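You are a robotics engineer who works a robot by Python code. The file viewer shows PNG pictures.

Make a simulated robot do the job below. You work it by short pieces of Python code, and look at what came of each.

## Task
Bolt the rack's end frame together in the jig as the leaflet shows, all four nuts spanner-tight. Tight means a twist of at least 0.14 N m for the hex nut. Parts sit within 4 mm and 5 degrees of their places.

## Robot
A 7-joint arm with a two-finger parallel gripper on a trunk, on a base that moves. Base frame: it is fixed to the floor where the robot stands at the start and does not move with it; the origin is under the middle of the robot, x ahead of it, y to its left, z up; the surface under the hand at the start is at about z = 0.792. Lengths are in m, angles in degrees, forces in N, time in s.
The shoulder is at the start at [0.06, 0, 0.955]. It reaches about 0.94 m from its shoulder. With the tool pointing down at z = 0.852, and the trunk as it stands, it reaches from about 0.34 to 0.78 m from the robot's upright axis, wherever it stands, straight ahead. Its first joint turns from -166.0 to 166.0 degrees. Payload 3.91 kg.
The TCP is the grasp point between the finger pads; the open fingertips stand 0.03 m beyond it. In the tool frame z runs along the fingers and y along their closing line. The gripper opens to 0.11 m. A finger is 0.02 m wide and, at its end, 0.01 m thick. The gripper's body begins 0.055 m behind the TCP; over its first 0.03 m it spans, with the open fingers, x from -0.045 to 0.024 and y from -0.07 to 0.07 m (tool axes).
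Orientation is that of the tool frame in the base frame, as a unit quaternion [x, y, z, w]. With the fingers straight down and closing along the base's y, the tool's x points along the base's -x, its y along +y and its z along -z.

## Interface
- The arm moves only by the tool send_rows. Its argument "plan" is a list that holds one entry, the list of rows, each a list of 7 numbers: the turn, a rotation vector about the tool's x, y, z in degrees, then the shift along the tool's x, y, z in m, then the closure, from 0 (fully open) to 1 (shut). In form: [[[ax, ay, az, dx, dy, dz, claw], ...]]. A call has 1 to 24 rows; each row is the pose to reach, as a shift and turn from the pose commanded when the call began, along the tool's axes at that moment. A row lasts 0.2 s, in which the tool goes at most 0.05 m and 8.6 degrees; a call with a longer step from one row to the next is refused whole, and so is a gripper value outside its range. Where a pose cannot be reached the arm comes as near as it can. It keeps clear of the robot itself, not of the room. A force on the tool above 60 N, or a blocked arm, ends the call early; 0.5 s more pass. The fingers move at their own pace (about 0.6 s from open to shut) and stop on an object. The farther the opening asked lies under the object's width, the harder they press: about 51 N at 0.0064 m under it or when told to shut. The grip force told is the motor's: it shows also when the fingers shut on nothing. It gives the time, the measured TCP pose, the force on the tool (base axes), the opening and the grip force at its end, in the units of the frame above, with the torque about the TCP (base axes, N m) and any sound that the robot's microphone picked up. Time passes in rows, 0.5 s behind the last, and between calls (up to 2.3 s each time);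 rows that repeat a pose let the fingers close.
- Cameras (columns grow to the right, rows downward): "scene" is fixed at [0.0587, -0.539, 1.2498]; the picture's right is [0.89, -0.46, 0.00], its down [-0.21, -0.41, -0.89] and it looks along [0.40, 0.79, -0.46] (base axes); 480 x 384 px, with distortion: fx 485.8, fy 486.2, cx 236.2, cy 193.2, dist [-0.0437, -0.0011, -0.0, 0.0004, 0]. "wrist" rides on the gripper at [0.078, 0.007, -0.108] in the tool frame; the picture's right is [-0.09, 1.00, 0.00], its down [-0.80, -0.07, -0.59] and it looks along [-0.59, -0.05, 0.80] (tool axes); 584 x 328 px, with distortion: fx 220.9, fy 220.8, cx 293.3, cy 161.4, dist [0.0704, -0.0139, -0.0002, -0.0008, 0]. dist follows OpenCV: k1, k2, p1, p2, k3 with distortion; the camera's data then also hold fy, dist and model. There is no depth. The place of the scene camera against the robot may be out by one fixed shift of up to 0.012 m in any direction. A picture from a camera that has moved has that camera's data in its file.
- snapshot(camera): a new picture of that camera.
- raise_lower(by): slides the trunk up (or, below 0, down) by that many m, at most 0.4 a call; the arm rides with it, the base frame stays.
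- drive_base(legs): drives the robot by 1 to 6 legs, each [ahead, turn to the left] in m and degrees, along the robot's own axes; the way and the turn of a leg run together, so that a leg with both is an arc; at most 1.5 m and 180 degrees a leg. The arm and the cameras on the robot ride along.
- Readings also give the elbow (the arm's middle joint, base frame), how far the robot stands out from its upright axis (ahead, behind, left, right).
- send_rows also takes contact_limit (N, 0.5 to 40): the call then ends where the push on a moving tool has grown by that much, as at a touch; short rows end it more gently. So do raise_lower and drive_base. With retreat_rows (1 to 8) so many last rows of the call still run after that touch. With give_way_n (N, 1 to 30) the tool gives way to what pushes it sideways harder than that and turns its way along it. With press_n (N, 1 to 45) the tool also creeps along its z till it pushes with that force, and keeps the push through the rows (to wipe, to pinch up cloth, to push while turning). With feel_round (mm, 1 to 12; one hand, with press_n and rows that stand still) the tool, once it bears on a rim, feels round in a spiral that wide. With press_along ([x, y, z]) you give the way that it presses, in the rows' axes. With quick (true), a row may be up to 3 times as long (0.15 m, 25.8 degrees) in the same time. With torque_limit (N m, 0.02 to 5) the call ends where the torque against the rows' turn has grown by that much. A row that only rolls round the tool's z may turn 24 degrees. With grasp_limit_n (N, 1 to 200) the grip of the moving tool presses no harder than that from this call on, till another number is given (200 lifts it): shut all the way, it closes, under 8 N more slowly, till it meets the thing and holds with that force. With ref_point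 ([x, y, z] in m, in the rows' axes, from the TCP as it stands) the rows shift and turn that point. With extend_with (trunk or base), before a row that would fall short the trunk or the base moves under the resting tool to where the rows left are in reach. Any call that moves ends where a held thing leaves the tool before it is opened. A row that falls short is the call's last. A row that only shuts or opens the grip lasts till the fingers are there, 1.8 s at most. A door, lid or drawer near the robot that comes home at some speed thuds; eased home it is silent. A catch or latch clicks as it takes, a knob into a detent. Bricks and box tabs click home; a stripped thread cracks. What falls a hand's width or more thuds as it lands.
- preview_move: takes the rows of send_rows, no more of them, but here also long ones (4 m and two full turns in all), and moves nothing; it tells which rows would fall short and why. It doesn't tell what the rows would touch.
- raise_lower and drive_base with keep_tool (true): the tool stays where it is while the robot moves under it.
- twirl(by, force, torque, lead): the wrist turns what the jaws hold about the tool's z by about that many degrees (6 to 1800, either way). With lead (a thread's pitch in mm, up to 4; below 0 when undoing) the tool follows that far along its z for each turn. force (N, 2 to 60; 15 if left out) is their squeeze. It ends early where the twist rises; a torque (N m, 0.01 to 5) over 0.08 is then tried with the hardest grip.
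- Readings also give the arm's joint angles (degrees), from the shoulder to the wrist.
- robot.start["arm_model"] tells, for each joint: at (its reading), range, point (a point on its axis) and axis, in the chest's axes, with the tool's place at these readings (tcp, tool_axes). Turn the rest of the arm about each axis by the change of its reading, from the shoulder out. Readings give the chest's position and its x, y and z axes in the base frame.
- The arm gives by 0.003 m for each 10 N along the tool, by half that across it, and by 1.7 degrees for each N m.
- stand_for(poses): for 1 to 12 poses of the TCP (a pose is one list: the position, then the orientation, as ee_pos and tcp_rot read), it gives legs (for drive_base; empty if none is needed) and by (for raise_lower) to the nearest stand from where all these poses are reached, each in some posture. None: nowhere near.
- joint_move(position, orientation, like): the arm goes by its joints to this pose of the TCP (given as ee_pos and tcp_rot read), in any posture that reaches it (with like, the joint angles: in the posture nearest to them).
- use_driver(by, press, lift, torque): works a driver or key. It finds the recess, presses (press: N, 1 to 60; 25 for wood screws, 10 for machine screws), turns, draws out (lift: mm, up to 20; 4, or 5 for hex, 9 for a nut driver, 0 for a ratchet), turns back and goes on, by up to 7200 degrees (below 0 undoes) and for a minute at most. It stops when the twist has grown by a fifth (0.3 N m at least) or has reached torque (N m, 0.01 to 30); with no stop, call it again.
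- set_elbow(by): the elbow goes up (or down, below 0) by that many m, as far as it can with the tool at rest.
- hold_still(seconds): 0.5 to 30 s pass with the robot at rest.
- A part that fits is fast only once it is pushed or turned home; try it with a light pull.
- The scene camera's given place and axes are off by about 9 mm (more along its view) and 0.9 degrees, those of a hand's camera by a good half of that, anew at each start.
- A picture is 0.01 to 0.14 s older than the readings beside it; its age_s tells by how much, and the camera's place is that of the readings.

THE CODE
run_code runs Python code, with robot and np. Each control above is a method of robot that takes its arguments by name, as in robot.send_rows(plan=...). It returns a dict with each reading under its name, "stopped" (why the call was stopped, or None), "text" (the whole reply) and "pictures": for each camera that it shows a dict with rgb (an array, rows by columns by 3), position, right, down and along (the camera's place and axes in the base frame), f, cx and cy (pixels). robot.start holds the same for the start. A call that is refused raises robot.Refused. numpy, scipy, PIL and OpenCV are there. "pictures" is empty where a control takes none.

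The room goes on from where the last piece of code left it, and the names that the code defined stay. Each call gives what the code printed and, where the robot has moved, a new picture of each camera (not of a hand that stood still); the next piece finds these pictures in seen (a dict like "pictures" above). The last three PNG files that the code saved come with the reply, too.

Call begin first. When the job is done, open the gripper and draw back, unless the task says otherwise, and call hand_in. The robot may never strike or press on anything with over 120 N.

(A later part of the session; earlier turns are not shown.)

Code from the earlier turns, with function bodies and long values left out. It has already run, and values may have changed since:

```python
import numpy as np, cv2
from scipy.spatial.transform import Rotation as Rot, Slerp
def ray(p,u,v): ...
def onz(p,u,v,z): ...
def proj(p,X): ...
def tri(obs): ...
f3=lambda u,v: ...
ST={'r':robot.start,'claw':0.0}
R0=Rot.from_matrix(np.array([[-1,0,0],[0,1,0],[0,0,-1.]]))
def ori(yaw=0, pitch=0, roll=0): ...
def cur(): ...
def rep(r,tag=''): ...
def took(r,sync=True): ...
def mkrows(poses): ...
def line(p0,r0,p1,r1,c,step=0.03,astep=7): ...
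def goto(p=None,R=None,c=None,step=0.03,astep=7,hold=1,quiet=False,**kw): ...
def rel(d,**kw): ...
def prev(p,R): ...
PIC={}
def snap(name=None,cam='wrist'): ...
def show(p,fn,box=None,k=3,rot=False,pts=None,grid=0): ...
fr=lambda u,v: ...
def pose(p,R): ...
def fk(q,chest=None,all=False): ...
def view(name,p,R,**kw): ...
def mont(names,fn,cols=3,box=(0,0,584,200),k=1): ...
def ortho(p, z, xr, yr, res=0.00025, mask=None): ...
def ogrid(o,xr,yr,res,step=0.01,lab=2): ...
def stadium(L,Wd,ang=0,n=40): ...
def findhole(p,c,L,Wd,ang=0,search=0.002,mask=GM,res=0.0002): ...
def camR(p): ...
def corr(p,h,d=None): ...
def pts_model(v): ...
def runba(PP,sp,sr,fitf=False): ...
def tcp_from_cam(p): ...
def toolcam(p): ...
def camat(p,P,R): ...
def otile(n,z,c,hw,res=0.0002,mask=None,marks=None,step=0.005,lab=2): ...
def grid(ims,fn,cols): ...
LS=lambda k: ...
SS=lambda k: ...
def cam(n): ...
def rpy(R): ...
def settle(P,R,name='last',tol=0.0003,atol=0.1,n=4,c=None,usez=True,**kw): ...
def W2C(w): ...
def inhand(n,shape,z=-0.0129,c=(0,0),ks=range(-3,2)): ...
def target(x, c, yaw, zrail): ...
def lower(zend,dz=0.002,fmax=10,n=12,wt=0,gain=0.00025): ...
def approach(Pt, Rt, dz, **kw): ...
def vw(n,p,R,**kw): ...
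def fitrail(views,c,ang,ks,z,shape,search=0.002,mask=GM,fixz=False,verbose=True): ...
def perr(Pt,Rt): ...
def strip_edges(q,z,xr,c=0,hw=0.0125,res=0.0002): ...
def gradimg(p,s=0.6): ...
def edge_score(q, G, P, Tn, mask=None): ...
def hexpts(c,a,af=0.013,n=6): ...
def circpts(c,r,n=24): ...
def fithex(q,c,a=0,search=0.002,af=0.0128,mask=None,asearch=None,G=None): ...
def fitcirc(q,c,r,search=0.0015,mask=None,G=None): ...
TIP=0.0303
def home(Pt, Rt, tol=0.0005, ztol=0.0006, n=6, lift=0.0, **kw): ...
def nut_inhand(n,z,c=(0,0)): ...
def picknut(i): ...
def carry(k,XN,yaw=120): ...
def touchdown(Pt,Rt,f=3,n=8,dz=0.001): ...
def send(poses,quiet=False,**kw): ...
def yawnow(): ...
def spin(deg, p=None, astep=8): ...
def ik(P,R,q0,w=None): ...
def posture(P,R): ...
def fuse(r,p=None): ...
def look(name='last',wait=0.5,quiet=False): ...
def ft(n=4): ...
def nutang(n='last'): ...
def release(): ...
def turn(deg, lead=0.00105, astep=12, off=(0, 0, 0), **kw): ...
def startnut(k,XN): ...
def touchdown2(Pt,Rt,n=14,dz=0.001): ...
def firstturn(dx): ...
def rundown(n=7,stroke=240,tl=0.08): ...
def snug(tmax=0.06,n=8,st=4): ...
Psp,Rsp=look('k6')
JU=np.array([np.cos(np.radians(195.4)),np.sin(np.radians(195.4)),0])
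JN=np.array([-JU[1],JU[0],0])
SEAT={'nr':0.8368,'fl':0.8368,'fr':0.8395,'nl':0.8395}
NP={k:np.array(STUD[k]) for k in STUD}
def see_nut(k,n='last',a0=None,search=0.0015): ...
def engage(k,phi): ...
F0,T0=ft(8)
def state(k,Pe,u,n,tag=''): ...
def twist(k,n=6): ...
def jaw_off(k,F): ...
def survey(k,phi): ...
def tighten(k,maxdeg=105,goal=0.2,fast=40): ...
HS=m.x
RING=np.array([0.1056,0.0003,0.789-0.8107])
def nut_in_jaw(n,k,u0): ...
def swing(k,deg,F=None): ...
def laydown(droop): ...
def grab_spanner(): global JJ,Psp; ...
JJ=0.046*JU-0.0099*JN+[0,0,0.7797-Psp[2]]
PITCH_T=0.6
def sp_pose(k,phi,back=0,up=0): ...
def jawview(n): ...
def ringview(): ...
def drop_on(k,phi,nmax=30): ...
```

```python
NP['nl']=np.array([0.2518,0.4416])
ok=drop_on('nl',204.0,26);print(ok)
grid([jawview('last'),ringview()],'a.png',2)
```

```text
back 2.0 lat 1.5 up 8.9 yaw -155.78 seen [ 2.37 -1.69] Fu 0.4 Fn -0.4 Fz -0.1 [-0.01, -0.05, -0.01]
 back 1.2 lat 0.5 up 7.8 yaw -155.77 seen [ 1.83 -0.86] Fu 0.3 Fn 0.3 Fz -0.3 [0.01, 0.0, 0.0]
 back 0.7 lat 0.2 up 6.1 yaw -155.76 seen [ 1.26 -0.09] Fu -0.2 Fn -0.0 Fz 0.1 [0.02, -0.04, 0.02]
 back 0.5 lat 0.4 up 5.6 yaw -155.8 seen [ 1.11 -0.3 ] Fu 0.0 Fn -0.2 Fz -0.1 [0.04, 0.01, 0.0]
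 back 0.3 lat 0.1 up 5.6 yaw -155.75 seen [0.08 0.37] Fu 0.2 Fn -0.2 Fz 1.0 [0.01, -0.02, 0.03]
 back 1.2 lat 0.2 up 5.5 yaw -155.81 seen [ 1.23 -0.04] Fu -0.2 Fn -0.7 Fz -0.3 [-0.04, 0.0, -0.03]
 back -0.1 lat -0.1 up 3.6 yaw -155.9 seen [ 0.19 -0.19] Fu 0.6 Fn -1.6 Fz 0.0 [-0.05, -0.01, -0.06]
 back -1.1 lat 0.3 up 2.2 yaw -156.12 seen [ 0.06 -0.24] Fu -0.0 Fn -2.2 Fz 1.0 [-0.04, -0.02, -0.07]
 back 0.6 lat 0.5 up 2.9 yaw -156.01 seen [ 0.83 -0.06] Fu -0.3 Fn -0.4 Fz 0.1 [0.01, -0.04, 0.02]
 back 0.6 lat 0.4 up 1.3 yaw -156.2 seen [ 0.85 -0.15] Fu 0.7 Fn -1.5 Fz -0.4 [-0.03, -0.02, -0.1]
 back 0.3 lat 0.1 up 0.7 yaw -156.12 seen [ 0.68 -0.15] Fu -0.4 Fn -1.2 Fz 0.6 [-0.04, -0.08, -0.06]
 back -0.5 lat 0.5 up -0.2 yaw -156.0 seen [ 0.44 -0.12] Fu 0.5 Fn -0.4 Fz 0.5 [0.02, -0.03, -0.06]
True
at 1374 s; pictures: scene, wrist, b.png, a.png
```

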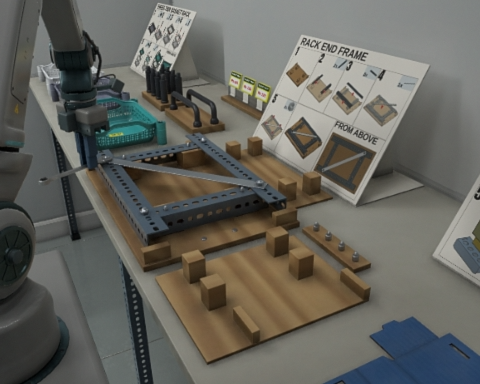

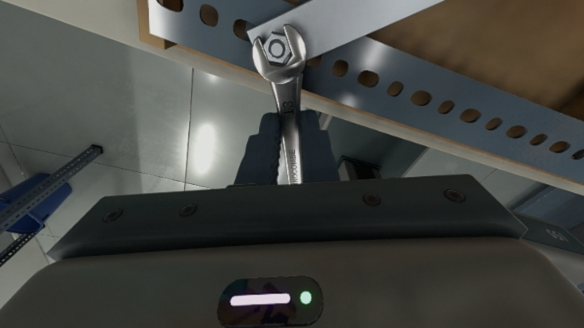

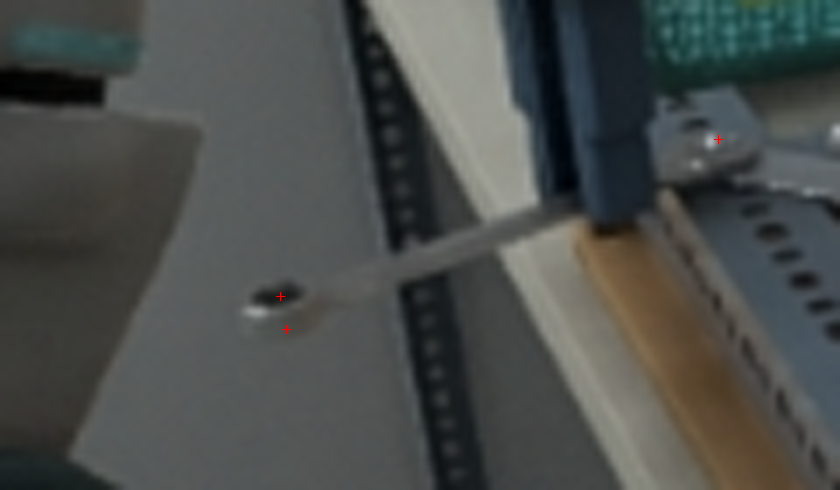

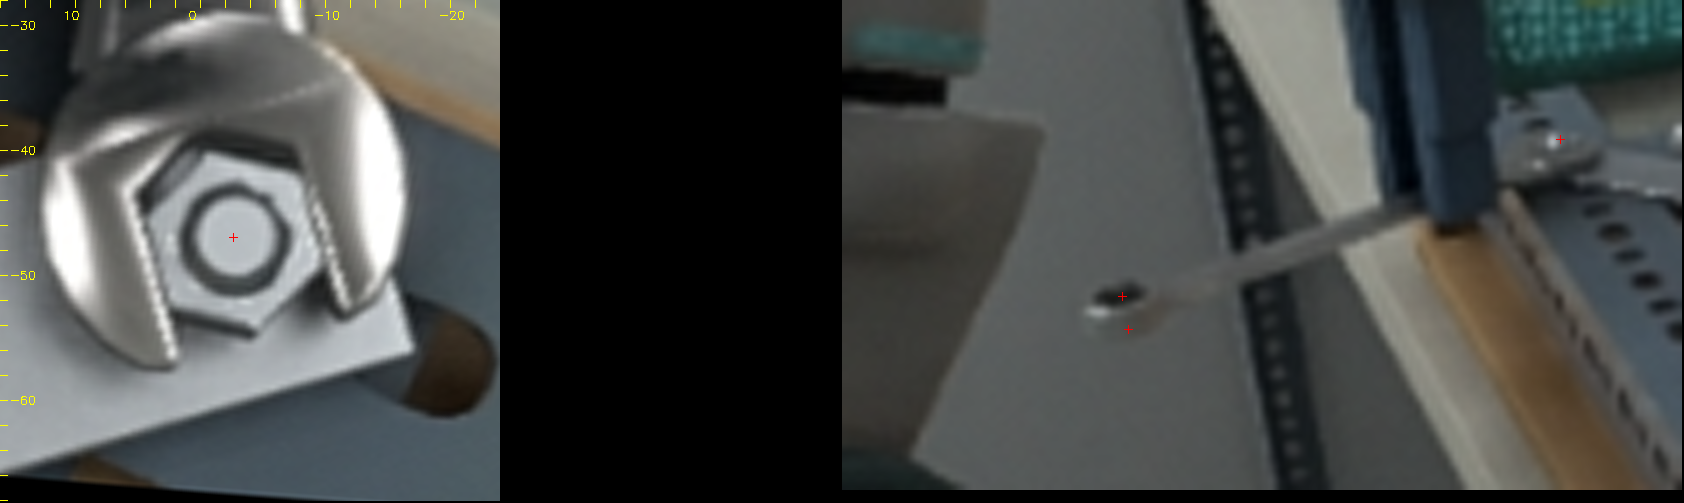

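```python
F,hnl=tighten('nl',92,fast=50)
grid([jawview('last'),ringview()],'a.png',2)
```

```text
yaw -156.0 tau 0.018 F [ 0.3 -0.2  0.6] T [ 0.02 -0.04  0.  ] z 0.8716 nut in jaw u 0.2 n -0.2 ang -0.5 w 0.0137
10 yaw -165.7 tau 0.031 F [-1.6  1.6  0.2] T [0.01 0.04 0.12] z 0.8712 nut in jaw u 0.1 n 0.1 ang 2.1 w 0.0137
20 yaw -176.1 tau 0.048 F [2.3 0.4 0.6] T [ 0.04 -0.1   0.05] z 0.8706 nut in jaw u 0.1 n 0.1 ang 1.7 w 0.0137
30 yaw 173.9 tau 0.038 F [-3.8 -1.3 -0.9] T [ 0.01  0.12 -0.03] z 0.8713 nut in jaw u -0.6 n 0.7 ang 4.3 w 0.0137
40 yaw 164.1 tau 0.103 F [ 3.7  0.4 -2.4] T [-0.    0.    0.15] z 0.8716 nut in jaw u -0.7 n 0.7 ang 3.7 w 0.0137
45 yaw 159.2 tau 0.048 F [-0.9 -0.   0.4] T [ 0.03 -0.03  0.03] z 0.8703 nut in jaw u -0.7 n 0.7 ang 3.4 w 0.0137
55 yaw 149.1 tau 0.132 F [-0.7 -1.8  0.9] T [-0.03 -0.07  0.04] z 0.8701 nut in jaw u -0.7 n 0.7 ang 3.4 w 0.0137
58 yaw 146.1 tau 0.139 F [ 0.2 -1.1 -1.8] T [0.01 0.05 0.1 ] z 0.8709 nut in jaw u -0.7 n 0.6 ang 3.4 w 0.0137
61 yaw 143.1 tau 0.003 F [-0.1 -0.1 -0.1] T [-0.02  0.   -0.01] z 0.8697 nut in jaw u -0.7 n 0.6 ang 2.8 w 0.0137
66 yaw 138.6 tau 0.184 F [-0.5  2.4 -1.2] T [0.06 0.07 0.25] z 0.8708 nut in jaw u -0.7 n 0.7 ang 4.2 w 0.0137
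69 yaw 135.3 tau 0.176 F [-2.5 -0.5 -1.3] T [0.07 0.09 0.08] z 0.8704 nut in jaw u -0.7 n 0.6 ang 2.6 w 0.0137
72 yaw 132.2 tau 0.172 F [-0.2 -1.9  0.6] T [-0.06 -0.05  0.1 ] z 0.8703 nut in jaw u -0.7 n 0.5 ang 2.5 w 0.0137
75 yaw 129.4 tau 0.122 F [ 0.9 -1.8 -1.5] T [0.   0.03 0.09] z 0.8708 nut in jaw u -0.7 n 0.5 ang 2.6 w 0.0137
80 yaw 124.2 tau 0.156 F [1.9 1.3 1.3] T [ 0.02 -0.18  0.26] z 0.8696 nut in jaw u -0.7 n 0.7 ang 3.8 w 0.0137
83 yaw 121.0 tau 0.263 F [-0.8 -0.1 -1.6] T [0.05 0.06 0.23] z 0.8696 nut in jaw u -0.7 n 0.7 ang 4.7 w 0.0137
at 1436 s; pictures: scene, wrist, b.png, a.png
```

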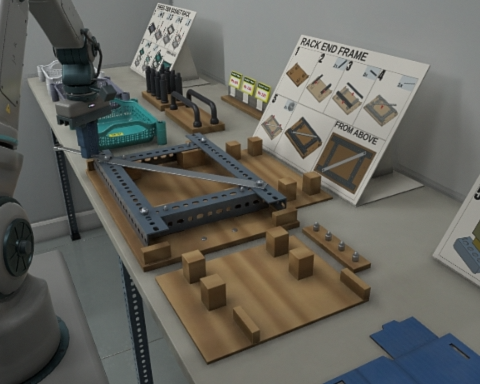

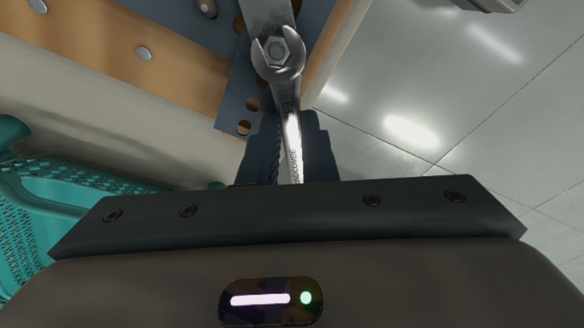

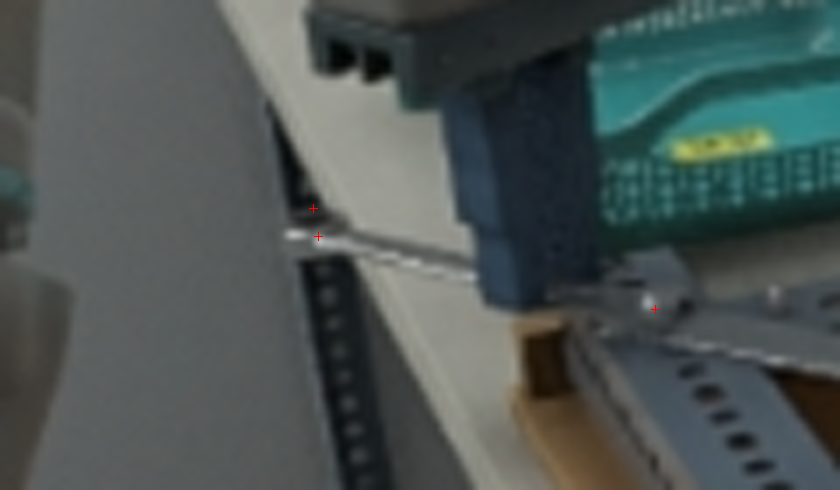

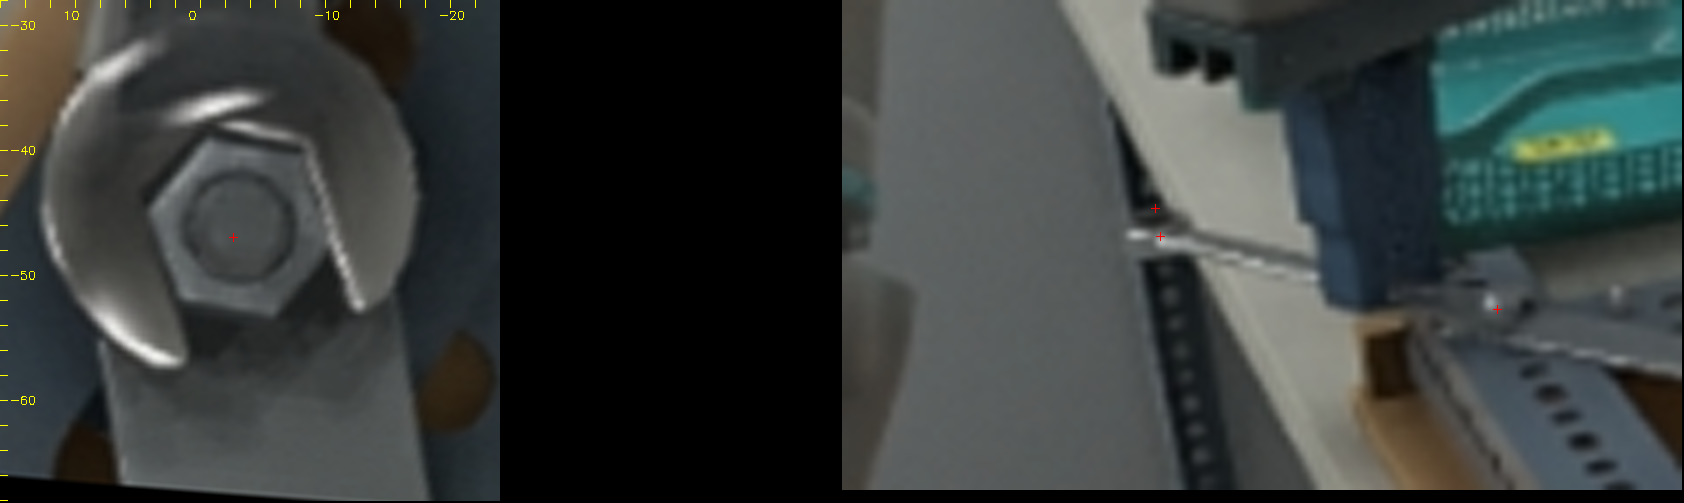

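```python
assert jaw_off('nl',F)
PITCH_T=3.1;JJ[2]+=0.002
goto([0.24,0.25,0.925],ori(150,PITCH_T),astep=5,quiet=True)
o=survey('nr',163.4);print(ST['r']['joint angles'],ST['r']['elbow'])
grid([ringview()],'b.png',1)
```

```text
yaw 123.7 tau 0.008 F [-0.1  1.   1. ] T [-0.02 -0.    0.03] z 0.8698 nut in jaw u -0.9 n 0.6 ang 1.9 w 0.0137
[ 1.1  2.  -1.1] [ 1.5  2.2 -1. ] [-0.2  0.2  0.2] [-0.1  0.2 -0.2] [-0.   0.1 -0.1] 
nut nl [0.2516 0.4413 0.846 ] 25.773901905880177 3.673961383533489
[0.2515 0.176  0.8433] -3.5 8.0
[0.2514 0.1758 0.8433] -0.6 8.3
[-37.8, -2.2, 3.9, 142.3, 4.1, 41.7, -124.8] [0.0139, 0.0148, 1.3285]
at 1452 s; pictures: scene, wrist, a.png, b.png
```

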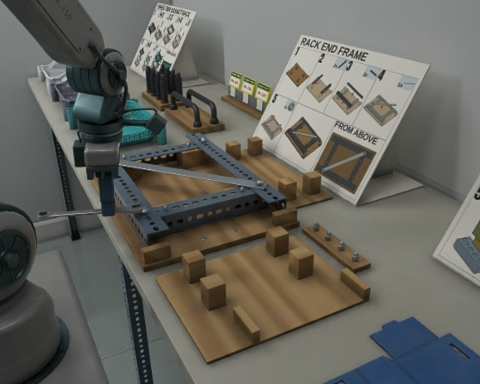

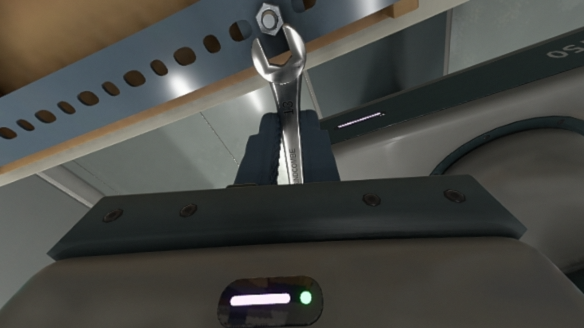

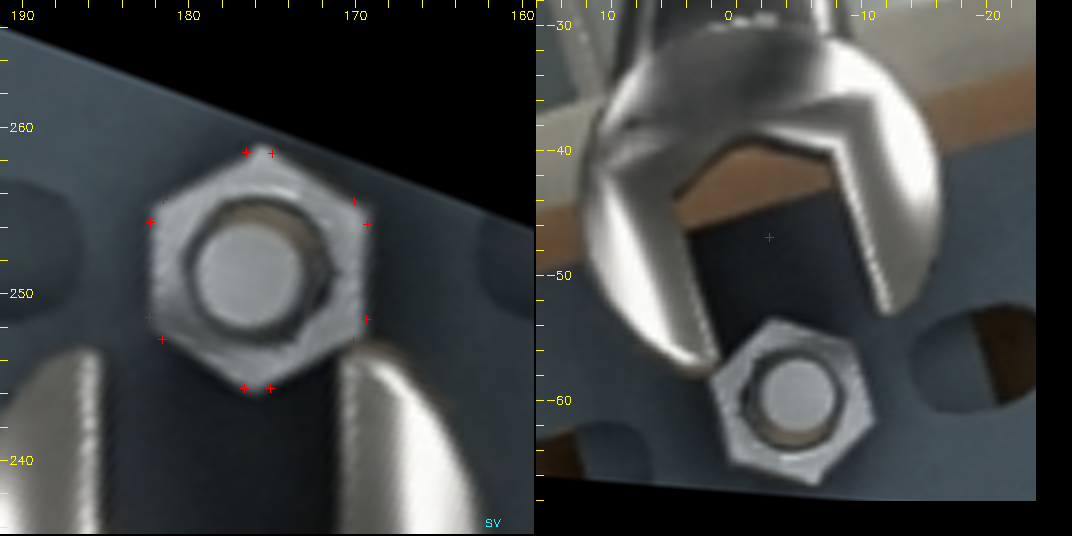

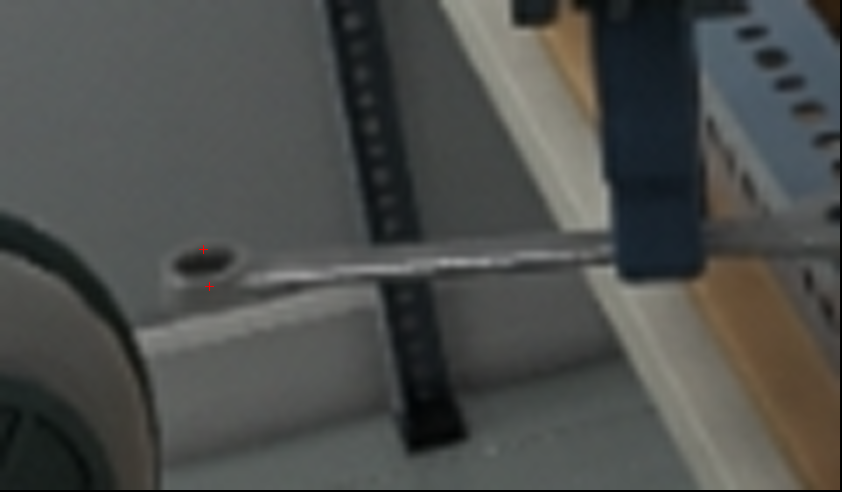

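```python
NP['nr']=np.array([0.2515,0.1758])
ok=drop_on('nr',163.2,26);print(ok)
j0=jawview('last')
if ok:
    F,hnr=tighten('nr',40,fast=40)
grid([j0,jawview('last'),ringview()],'a.png',3)
```

```text
back 2.7 lat 0.7 up 8.4 yaw 163.41 seen [ 2.47 -0.62] Fu -0.0 Fn 0.3 Fz -0.1 [0.03, -0.02, -0.02]
 back 2.4 lat 0.6 up 7.0 yaw 163.41 seen [ 2.45 -0.76] Fu -0.1 Fn 0.1 Fz -0.1 [-0.01, -0.03, 0.01]
 back 2.0 lat -0.4 up 6.6 yaw 163.41 seen [1.94 0.46] Fu 0.1 Fn -0.1 Fz -0.5 [-0.01, -0.03, 0.01]
 back 2.0 lat -0.5 up 6.1 yaw 163.49 seen [1.82 0.37] Fu 0.6 Fn 0.5 Fz 1.1 [-0.02, -0.1, 0.03]
 back 0.6 lat -0.5 up 5.7 yaw 163.32 seen [0.48 0.01] Fu -0.2 Fn -1.0 Fz -0.5 [-0.01, -0.02, -0.06]
 back 0.9 lat -0.5 up 4.3 yaw 163.37 seen [ 0.58 -0.06] Fu 0.1 Fn -0.6 Fz 0.2 [-0.04, -0.02, -0.04]
 back 0.7 lat -0.4 up 4.1 yaw 163.38 seen [ 0.5  -0.03] Fu -0.0 Fn -0.2 Fz 0.2 [-0.03, -0.02, 0.02]
 back 0.7 lat 0.4 up 2.1 yaw 163.38 seen [0.14 0.36] Fu 0.6 Fn -0.5 Fz -0.2 [-0.03, -0.02, 0.02]
 back 0.5 lat 0.5 up 1.5 yaw 163.34 seen [-0.08  0.28] Fu -0.1 Fn -0.2 Fz 0.2 [0.01, -0.03, 0.02]
 back 0.3 lat -0.4 up 0.3 yaw 163.39 seen [-0.13  0.43] Fu -0.2 Fn -0.6 Fz -0.2 [-0.01, -0.02, -0.01]
True
yaw 163.4 tau -0.000 F [ 0.1 -0.3 -0. ] T [-0.   -0.03 -0.02] z 0.8694 nut in jaw u 0.0 n 0.4 ang 0.1 w 0.0137
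10 yaw 153.2 tau 0.029 F [ 0.5 -3.1  0.5] T [-0.14 -0.07 -0.1 ] z 0.8691 nut in jaw u 0.8 n 0.3 ang 3.3 w 0.0137
20 yaw 143.2 tau 0.026 F [ 0.7 -0.  -0.1] T [-0.04 -0.    0.04] z 0.8685 nut in jaw u 0.8 n 0.3 ang 3.5 w 0.0137
30 yaw 133.1 tau 0.015 F [-0.3 -0.4 -0. ] T [-0.02  0.   -0.01] z 0.8691 nut in jaw u 0.8 n 0.3 ang 3.5 w 0.0137
40 yaw 123.2 tau 0.030 F [-0.5 -0.3  0.6] T [-0.01 -0.01  0.  ] z 0.8683 nut in jaw u 0.7 n 0.3 ang 3.2 w 0.0137
at 1483 s; pictures: scene, wrist, b.png
```

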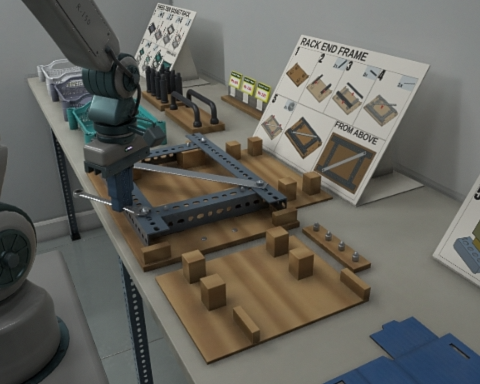

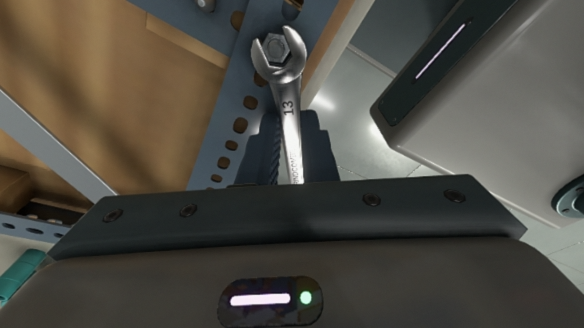

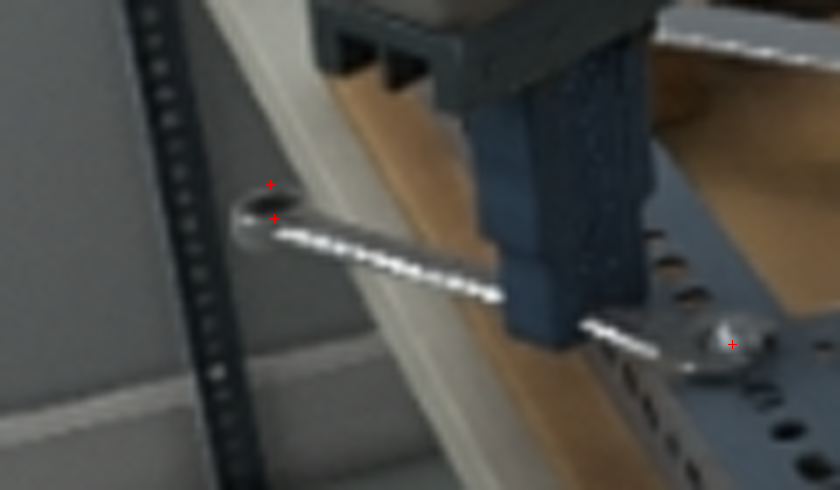

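```python
swing('nr',8,F);tau,F=twist('nr',3)
swing('nr',-3,F);tau,F=twist('nr',2)
for i in range(6):
    rel([*np.clip(F[:2]*0.00012,-0.0005,0.0005),0.002],quiet=True);look(quiet=True);F=np.array(ST['r']['mean force'])-F0
    print(np.round(F,1),end=' ')
    if F[2]<-4: raise RuntimeError('caught')
rel([0,0,0.015],step=0.005,quiet=True)
PITCH_T=3.6;JJ[2]+=0.0004
for ph in(140,160):
    goto(*sp_pose('nr',ph,0.005,0.028),astep=4,quiet=True)
out=[]
for up,b in((0.02,0.009),(0.011,0.010)):
    goto(*sp_pose('nr',178.5,b,up),step=0.008,astep=4,quiet=True);look('sv',quiet=True)
    X,a,s=see_nut('nr','sv');print(X,round(a,1),round(s,1))
print(ST['r']['joint angles'])
grid([otile('sv',SEAT['nr']+0.0065,NP['nr'],0.016,0.00006,step=0.002,lab=5,marks=[p[:2] for p in hexpts(X,np.radians(a),n=2)[0]]),jawview('sv')],'a.png',2)
```

```text
yaw 115.2 tau 0.105 F [-2.1 -1.4 -2. ] T [ 0.05  0.04 -0.02] z 0.8689 nut in jaw u 0.8 n 0.3 ang 3.3 w 0.0137
yaw 118.1 tau 0.012 F [ 0.1  0.3 -0.2] T [ 0.   -0.02  0.02] z 0.8695 nut in jaw u 0.9 n 0.4 ang 1.7 w 0.0137
[ 0.4 -0.2 -0.1] [ 0.2 -0.  -0.4] [ 0.   0.1 -0.2] [ 0.  -0.   0.2] [ 0.1 -0.1 -0.1] [ 0.1 -0.3 -0.1] [0.2521 0.1753 0.8433] 14.6 8.3
[0.252  0.1759 0.8433] 13.6 8.1
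[-38.0, -2.9, 1.5, 143.2, 3.6, 42.5, -141.8]
at 1503 s; pictures: scene, wrist, a.png
```

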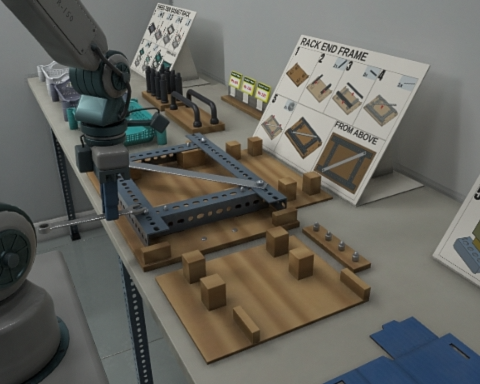

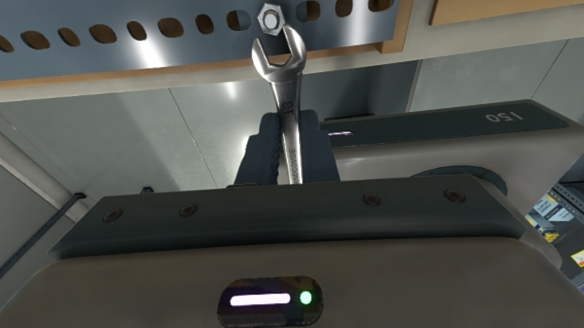

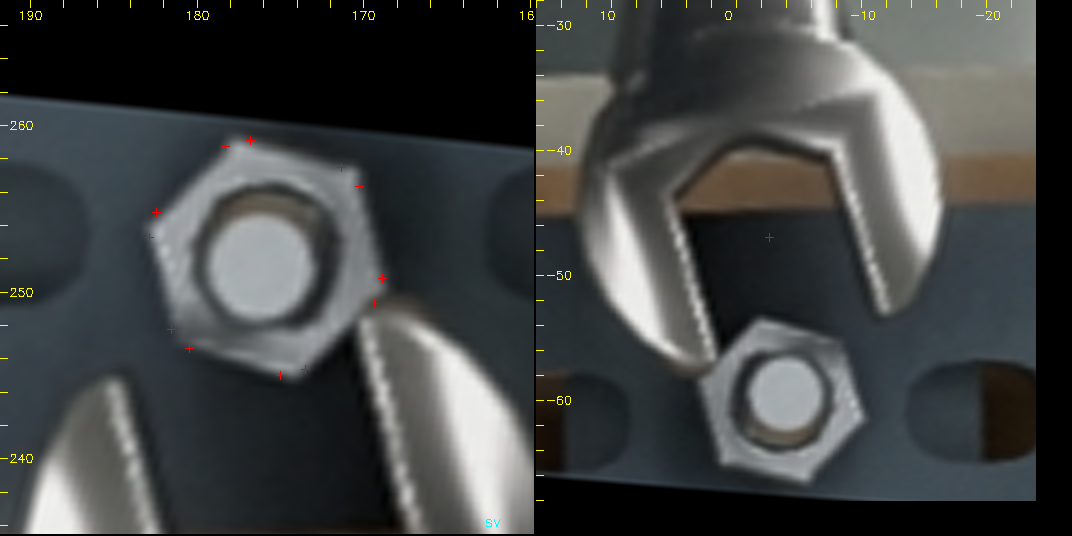

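```python
NP['nr']=np.array([0.2518,0.1757])
ok=drop_on('nr',178.6,26);print(ok)
j0=jawview('last')
if ok:
    F,hnr=tighten('nr',55,fast=10)
rv=ringview();grid([j0,jawview('last'),rv],'c.png',3)
```

```text
back 3.2 lat 0.9 up 9.1 yaw 178.54 seen [ 3.43 -0.62] Fu -0.3 Fn -0.2 Fz 0.1 [-0.02, -0.01, 0.01]
 back 1.5 lat 1.0 up 8.0 yaw 178.51 seen [ 1.96 -0.72] Fu -0.0 Fn -0.2 Fz -0.4 [0.02, -0.02, 0.0]
 back 0.3 lat -0.2 up 7.2 yaw 178.52 seen [ 1.14 -0.03] Fu 0.1 Fn -0.3 Fz 0.1 [-0.02, 0.0, 0.01]
 back 0.6 lat 0.3 up 5.9 yaw 178.63 seen [ 0.95 -0.21] Fu 0.0 Fn -0.0 Fz 1.1 [0.02, -0.03, 0.0]
 back 0.7 lat 0.3 up 5.9 yaw 178.63 seen [ 0.97 -0.21] Fu 0.5 Fn 0.1 Fz 0.5 [-0.04, -0.05, 0.01]
 back 0.7 lat 0.3 up 5.9 yaw 178.59 seen [ 0.98 -0.22] Fu -0.1 Fn 0.4 Fz 0.2 [0.0, -0.05, 0.0]
 back 0.3 lat -0.3 up 4.6 yaw 178.56 seen [ 0.87 -0.28] Fu -0.2 Fn -0.1 Fz 1.6 [-0.05, -0.09, 0.01]
 back 0.3 lat -0.3 up 4.6 yaw 178.56 seen [ 0.83 -0.26] Fu -0.4 Fn 0.1 Fz 1.9 [-0.02, -0.07, 0.0]
 back 0.3 lat -0.3 up 4.6 yaw 178.56 seen [ 0.77 -0.24] Fu 0.1 Fn -0.2 Fz 1.9 [-0.06, -0.1, 0.01]
 back -0.6 lat -0.2 up 4.0 yaw 178.55 seen [0.07 0.18] Fu 0.1 Fn 0.5 Fz -0.3 [0.04, -0.01, 0.03]
 back 0.8 lat -0.3 up 3.8 yaw 178.55 seen [1.42 0.13] Fu 0.0 Fn 0.2 Fz -0.2 [-0.02, -0.01, 0.01]
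 back 1.2 lat -0.0 up 2.3 yaw 178.54 seen [1.43 0.01] Fu 0.1 Fn 0.2 Fz -0.2 [0.04, -0.01, 0.0]
 back 1.7 lat -0.9 up 2.0 yaw 178.66 seen [1.92 0.11] Fu 0.3 Fn 1.3 Fz 0.0 [0.05, -0.02, 0.04]
 back 0.5 lat -0.1 up 1.1 yaw 178.74 seen [1.17 0.04] Fu -0.1 Fn 1.8 Fz -0.2 [0.04, 0.04, 0.06]
 back 1.2 lat -0.4 up -0.5 yaw 178.64 seen [0.85 0.63] Fu 0.5 Fn 0.6 Fz -0.2 [0.0, -0.01, 0.04]
True
yaw 178.6 tau -0.000 F [-0.4  0.1 -0.2] T [ 0.01 -0.    0.  ] z 0.8687 nut in jaw u 0.6 n 0.1 ang -0.2 w 0.0137
10 yaw 168.7 tau 0.138 F [0.1 0.3 0.8] T [ 0.04 -0.05  0.15] z 0.8687 nut in jaw u 0.3 n 0.3 ang 0.8 w 0.0137
13 yaw 165.7 tau 0.034 F [0.3 0.3 0.1] T [ 0.03 -0.03  0.05] z 0.8678 nut in jaw u 0.9 n 0.2 ang 3.5 w 0.0137
18 yaw 160.8 tau 0.025 F [ 0.4  0.9 -1.1] T [0.01 0.05 0.07] z 0.8681 nut in jaw u 0.9 n 0.2 ang 4.0 w 0.0137
23 yaw 155.8 tau 0.129 F [-3.4  1.1  1. ] T [-0.01  0.04  0.12] z 0.8680 nut in jaw u 0.6 n 0.9 ang 3.7 w 0.0137
28 yaw 150.8 tau 0.175 F [-2.8  2.1  0.9] T [ 0.06 -0.01  0.21] z 0.8676 nut in jaw u 0.5 n 1.0 ang 3.8 w 0.0137
31 yaw 147.7 tau 0.168 F [ 0.6 -0.3 -2. ] T [-0.01  0.06  0.17] z 0.8680 nut in jaw u 0.6 n 0.9 ang 3.7 w 0.0137
34 yaw 144.5 tau 0.194 F [-2.1  0.3 -0.9] T [0.03 0.08 0.15] z 0.8685 nut in jaw u 0.6 n 0.9 ang 3.6 w 0.0137
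37 yaw 141.8 tau 0.174 F [0.6 1.  2.8] T [ 0.01 -0.13  0.22] z 0.8676 nut in jaw u 0.5 n 1.0 ang 3.7 w 0.0137
40 yaw 138.7 tau 0.221 F [ 1.5  0.6 -2.1] T [0.03 0.03 0.28] z 0.8676 nut in jaw u 0.5 n 1.1 ang 5.5 w 0.0137
at 1561 s; pictures: scene, wrist, b.png
```

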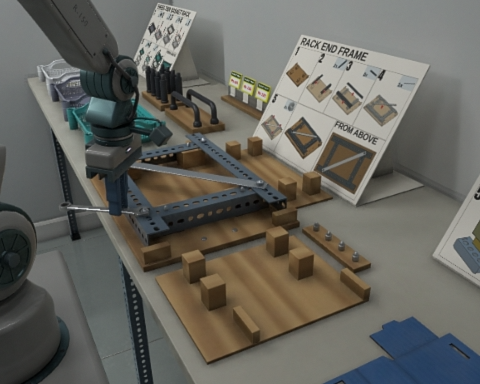

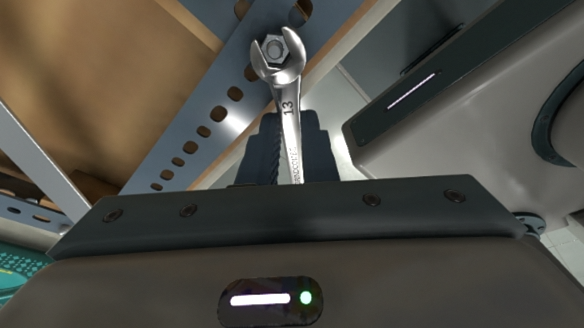

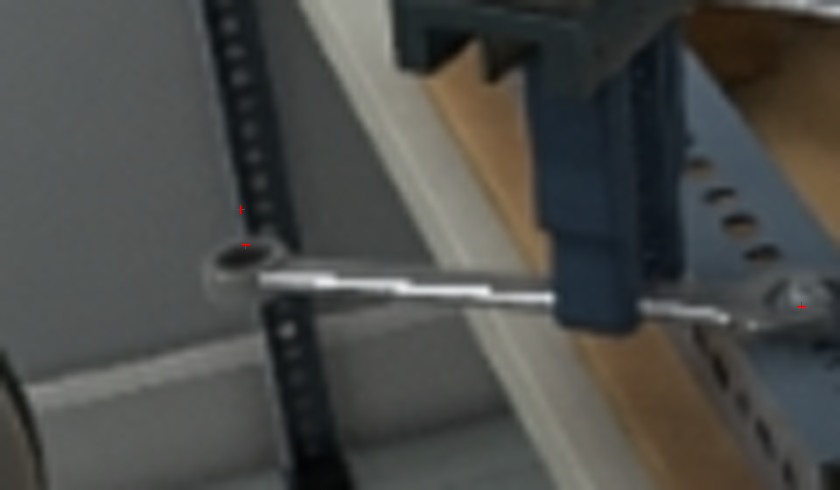

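```python
assert jaw_off('nr',F)
goto([0.30,0.18,0.935],ori(120,PITCH_T),astep=5,quiet=True)
goto([0.38,0.08,0.935],ori(45,7),astep=5,quiet=True)
goto([0.40,0.05,0.92],ori(-30,7),astep=5,quiet=True);P_,R_=look('dr');S1=snap(cam='scene');q=corr(S1,HS);M=R_*R0.inv()
pts=[P_+M.apply(RING+[0,0,-d]) for d in(0,0.005,0.01,0.015,0.02)]+[P_+M.apply(JJ+[0,0,0.0055]),P_+M.apply([0,0,-TIP])]
uv=proj(q,pts);c=uv.mean(0)
show(S1,'a.png',box=(c[0]-90,c[1]-50,c[0]+50,c[1]+40),k=10,pts=uv,grid=10)
```

```text
yaw 141.7 tau 0.038 F [ 0.2  1.  -0.4] T [ 0.02 -0.04  0.08] z 0.8685 nut in jaw u 0.6 n 0.9 ang 2.7 w 0.0137
[ 0.1  0.2 -0.1] [ 0.4 -0.1 -0.1] [ 0.1 -0.  -0.2] [ 0.2  0.  -0.1] [0.2 0.2 0.2] 
nut nr [0.252  0.1754 0.8433] -24.0195683353536 4.430552088258748
dr est [0.3986 0.0504 0.9184] [ -0.27  -7.08 -29.96] F [0.21, -0.21, -0.49] T [0.02, 0.04, -0.01] w 0.0137 g 51.1
at 1580 s; pictures: scene, wrist, a.png
```

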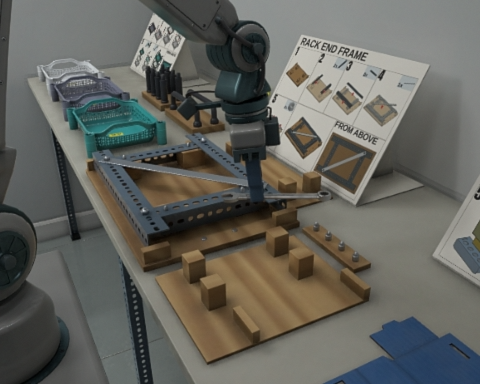

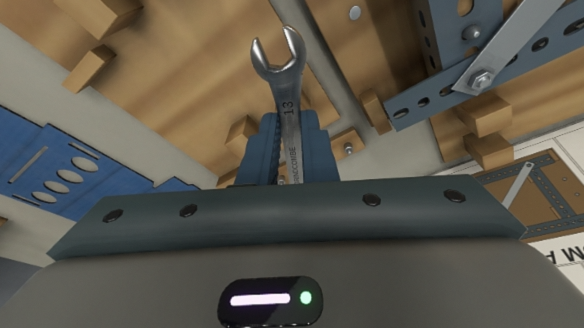

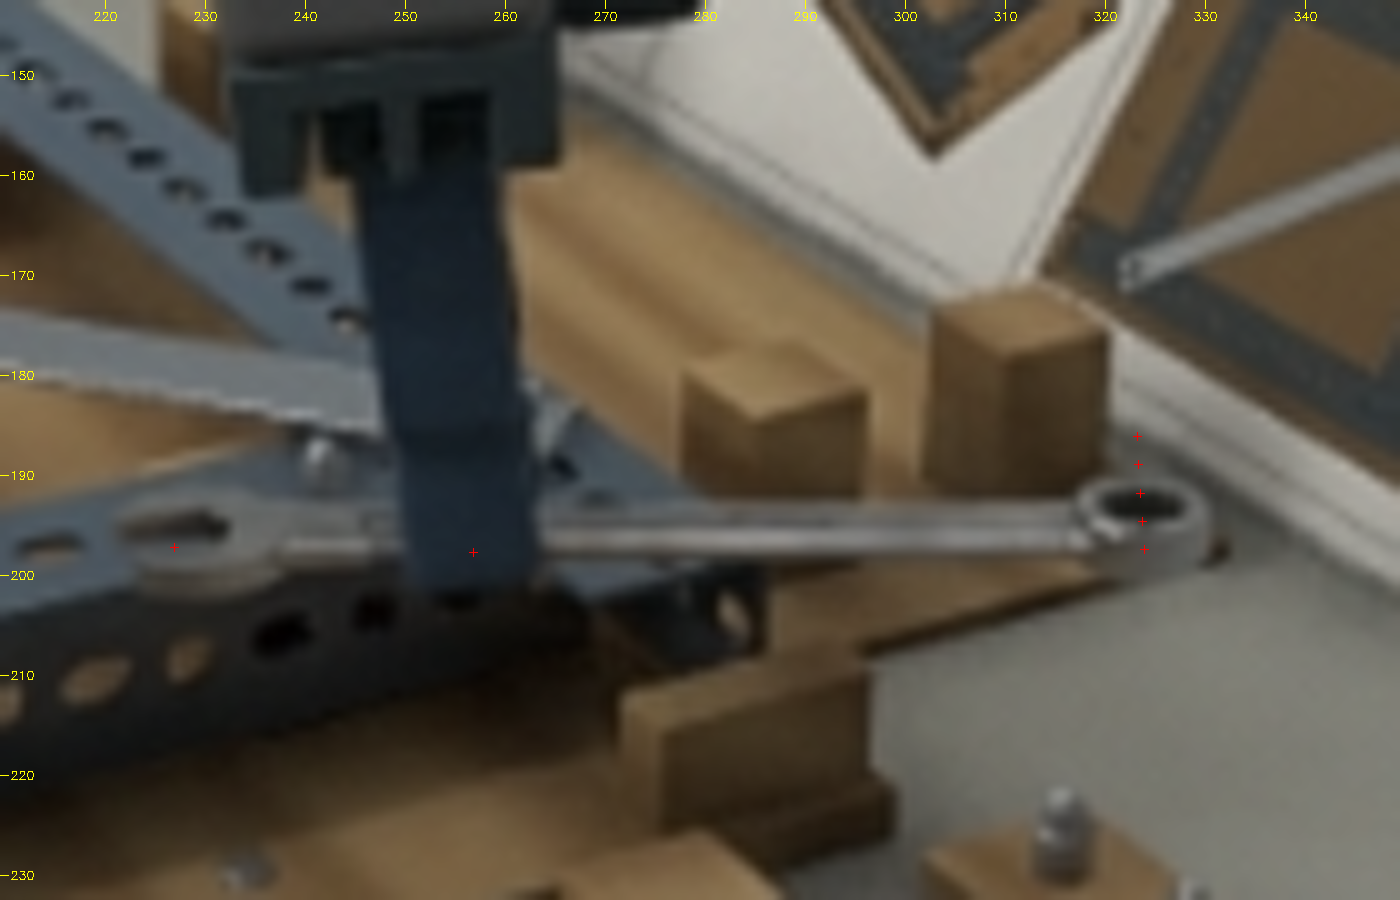

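```python
laydown(6.8)
goto([0.5651,-0.0885,0.84],ori(90),quiet=True);look('k10')
grid([otile(n,0.7855,(0.566,-0.11),(0.03,0.045),0.0001,step=0.002,lab=5) for n in('k5','k10')],'a.png',1)
goto([0.55,-0.07,0.93],ori(90),quiet=True)
```

```text
last est [ 0.5652 -0.0922  0.8295] [ 0.32 -6.88 89.93] F [-0.36, -0.19, -0.75] T [-0.04, 0.04, 0.01] w 0.0137 g 51.4
err [-0.82  1.33  9.53] [-0.17 -0.04 -0.03] F [-0.2, -0.04, -0.8] [-0.05, 0.06, 0.0]
err [-0.56 -0.06  3.36] [-0.2  -0.07  0.01] F [0.15, 0.09, -0.79] [-0.01, -0.02, -0.02]
last est [ 0.565  -0.0926  0.8133] [-0.08 -6.61 90.04] F [-0.33, 0.0, -0.59] T [-0.03, 0.01, 0.0] w 0.0137 g 50.9
last est [ 0.5649 -0.0931  0.8115] [-0.01 -6.72 89.98] F [0.2, 0.15, -0.46] T [-0.05, 0.01, 0.02] w 0.0137 g 51.1
last est [ 0.5658 -0.0927  0.812 ] [-0.07 -6.7  90.01] F [-0.16, -0.36, 2.69] T [0.04, 0.04, 0.03] w 0.0137 g 50.7
k10 est [ 0.5642 -0.086   0.8381] [ 0.06 -0.12 89.91] F [-0.17, 0.18, 0.15] T [-0.01, -0.01, 0.0] w 0.026 g 0.0
at 1601 s; pictures: scene, wrist, a.png
```

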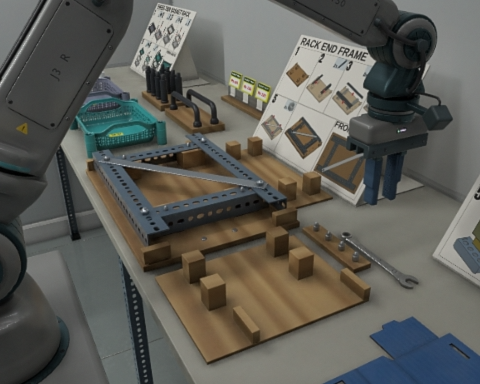

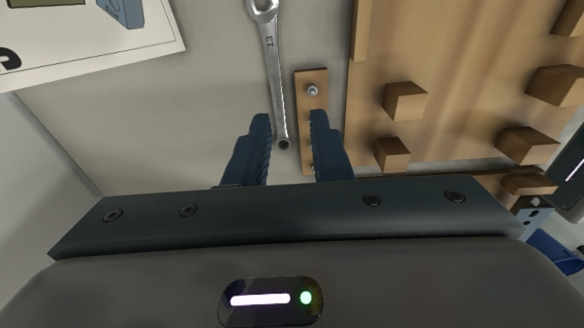

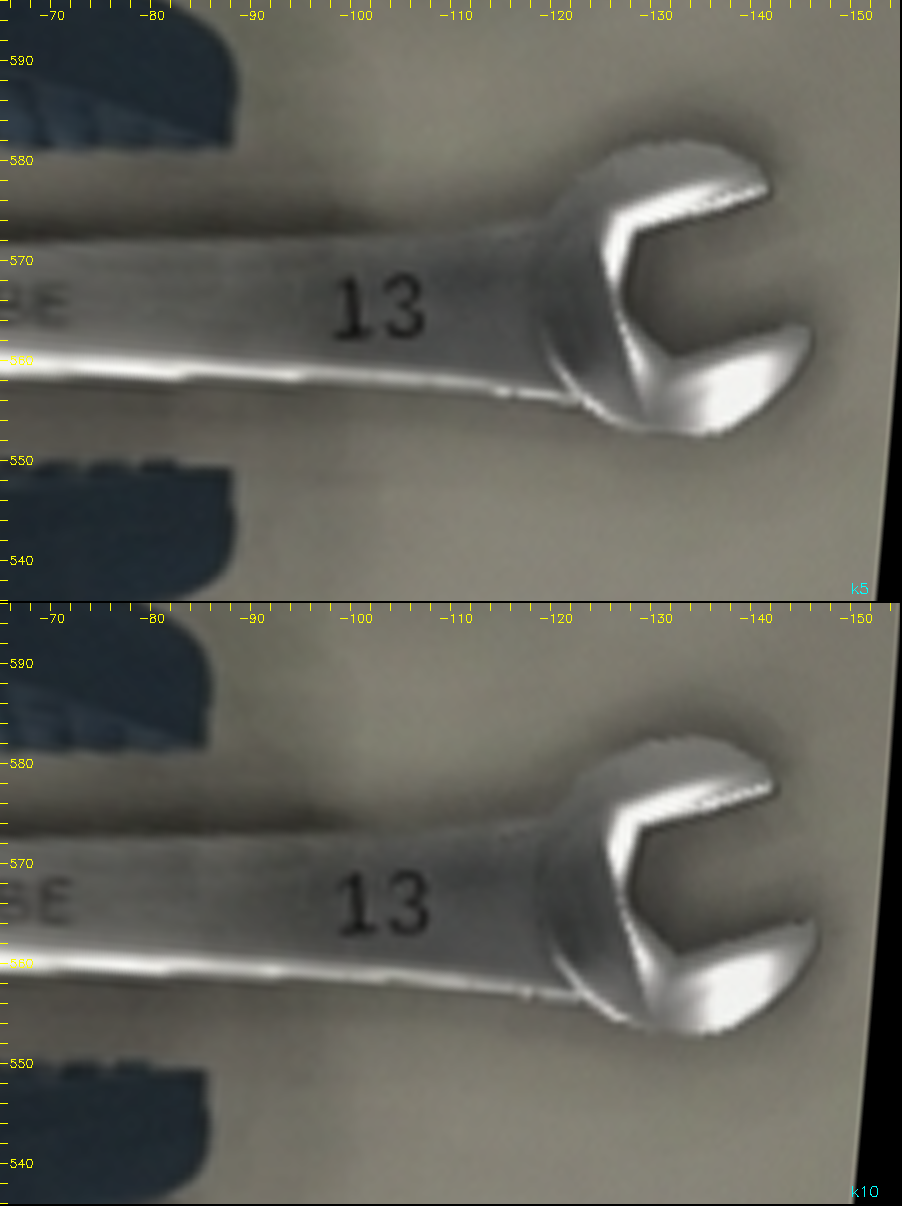

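```python
def nut_angle(k,yaw,tag):
    A=[];ims=[];a_=np.radians(yaw);C=[]
    for j,(d,h) in enumerate(((0.03,0.05),(0.022,0.04))):
        goto([NP[k][0]+d*np.cos(a_),NP[k][1]+d*np.sin(a_),SEAT[k]+TIP+h-0.02],ori(yaw),c=W2C(0.024),step=0.015,quiet=True);look(tag,quiet=True)
        for rep_ in range(2):
            q=dict(cam(tag))
            if rep_: q['rgb']=snap()['rgb']
            X,a,s=fithex(q,[*NP[k],SEAT[k]+0.0065],a_,search=0.0012,af=0.013);A.append(a);C.append(X)
    print(k,tag,np.round(A,1),np.mean(C,0))
    return np.median(A),np.mean(C,0),otile(tag,SEAT[k]+0.0065,NP[k],0.012,0.00006,step=0.002,lab=5,marks=[p[:2] for p in hexpts(X,np.radians(np.median(A)),af=0.013,n=2)[0]])
def proof(k,yaw):
    goto([ST['cmd'][0][0],ST['cmd'][0][1],0.925],quiet=True)
    goto([*NP[k],0.925],ori(yaw),c=W2C(0.024),quiet=True)
    a0,C,i0=nut_angle(k,yaw,'pre')
    Rt=ori(a0-0.7);Pt=np.array([C[0],C[1],SEAT[k]+TIP+0.0017])
    goto(Pt+[0,0,0.02],Rt,step=0.01,quiet=True);look(quiet=True)
    approach(Pt,Rt,0.01);approach(Pt,Rt,0.0,contact_limit=5);home(Pt,Rt)
    goto(c=1.0,hold=3,quiet=True);F,T=ft(4);print('gripped',F,T,ST['r']['gripper_width'])
    tot=0
    for i in range(12):
        if T[2]>0.168:break
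        turn(1.0,lead=0,quiet=True);tot+=1;F,T=ft(6);print(tot,rpy(Rot.from_quat(ST['r']['tcp_rot']))[2],np.round(F,1),np.round(T,3),ST['r']['gripper_width'])
    goto(c=W2C(0.024),hold=3,quiet=True)
    rel([0,0,0.025],step=0.008,quiet=True)
    a1,C,i1=nut_angle(k,yaw,'post');print(k,'turned by',round(a0-a1,1))
    rel([0,0,0.03],quiet=True)
    grid([i0,i1],'a.png',2)
proof('fr',33)
```

```text
fr pre [36.8 36.8 33.5 33.4] [0.4794 0.1753 0.846 ]
err [-0.66 -0.18 10.29] [-0.21  0.13 -0.06] F [-0.35, -0.13, 0.52] [-0.04, 0.0, -0.01]
err [ 0.19 -0.39 -1.57] [-0.17  0.17 -0.07] F [0.51, -0.05, -0.06] [0.03, -0.03, -0.03]
home 5 [0.28 0.4  0.23] [-0.13  0.16 -0.05] [-0.19, -0.07, -0.01]
gripped [ 2.06   -1.9375  0.0025] [-0.0175 -0.0175 -0.02  ] 0.0118
1 33.83 [ 1.3 -2.9  0.4] [-0.067  0.025  0.023] 0.0118
2 32.88 [ 2.6 -1.7  0.2] [-0.05  -0.03   0.095] 0.0118
3 31.8 [ 1.3 -3.5  0.2] [ 0.005 -0.01   0.112] 0.0118
4 30.74 [ 2.3 -1.6  0.1] [-0.1   -0.093  0.128] 0.0118
5 30.02 [ 2.5 -2.3  0. ] [-0.088 -0.058  0.108] 0.0118
6 28.71 [ 2.6 -2.   0.1] [-0.13  -0.083  0.123] 0.0118
7 27.88 [ 2.7 -2.5  0.3] [-0.103 -0.075  0.14 ] 0.0119
8 26.93 [ 1.2 -3.8  2.3] [-0.11  -0.025  0.137] 0.0119
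9 25.65 [ 0.9 -3.5  2.1] [-0.123  0.002  0.148] 0.0119
10 24.82 [ 3.9 -1.8  2. ] [-0.108 -0.095  0.15 ] 0.0119
11 23.65 [ 2.2 -1.7  2.2] [-0.043 -0.047  0.155] 0.0119
12 22.85 [ 2.4 -1.6  2.2] [-0.075 -0.035  0.165] 0.0118
fr post [27.6 27.9 22.9 23.1] [0.4786 0.1755 0.846 ]
fr turned by 9.8
at 1668 s; pictures: scene, wrist, a.png
```

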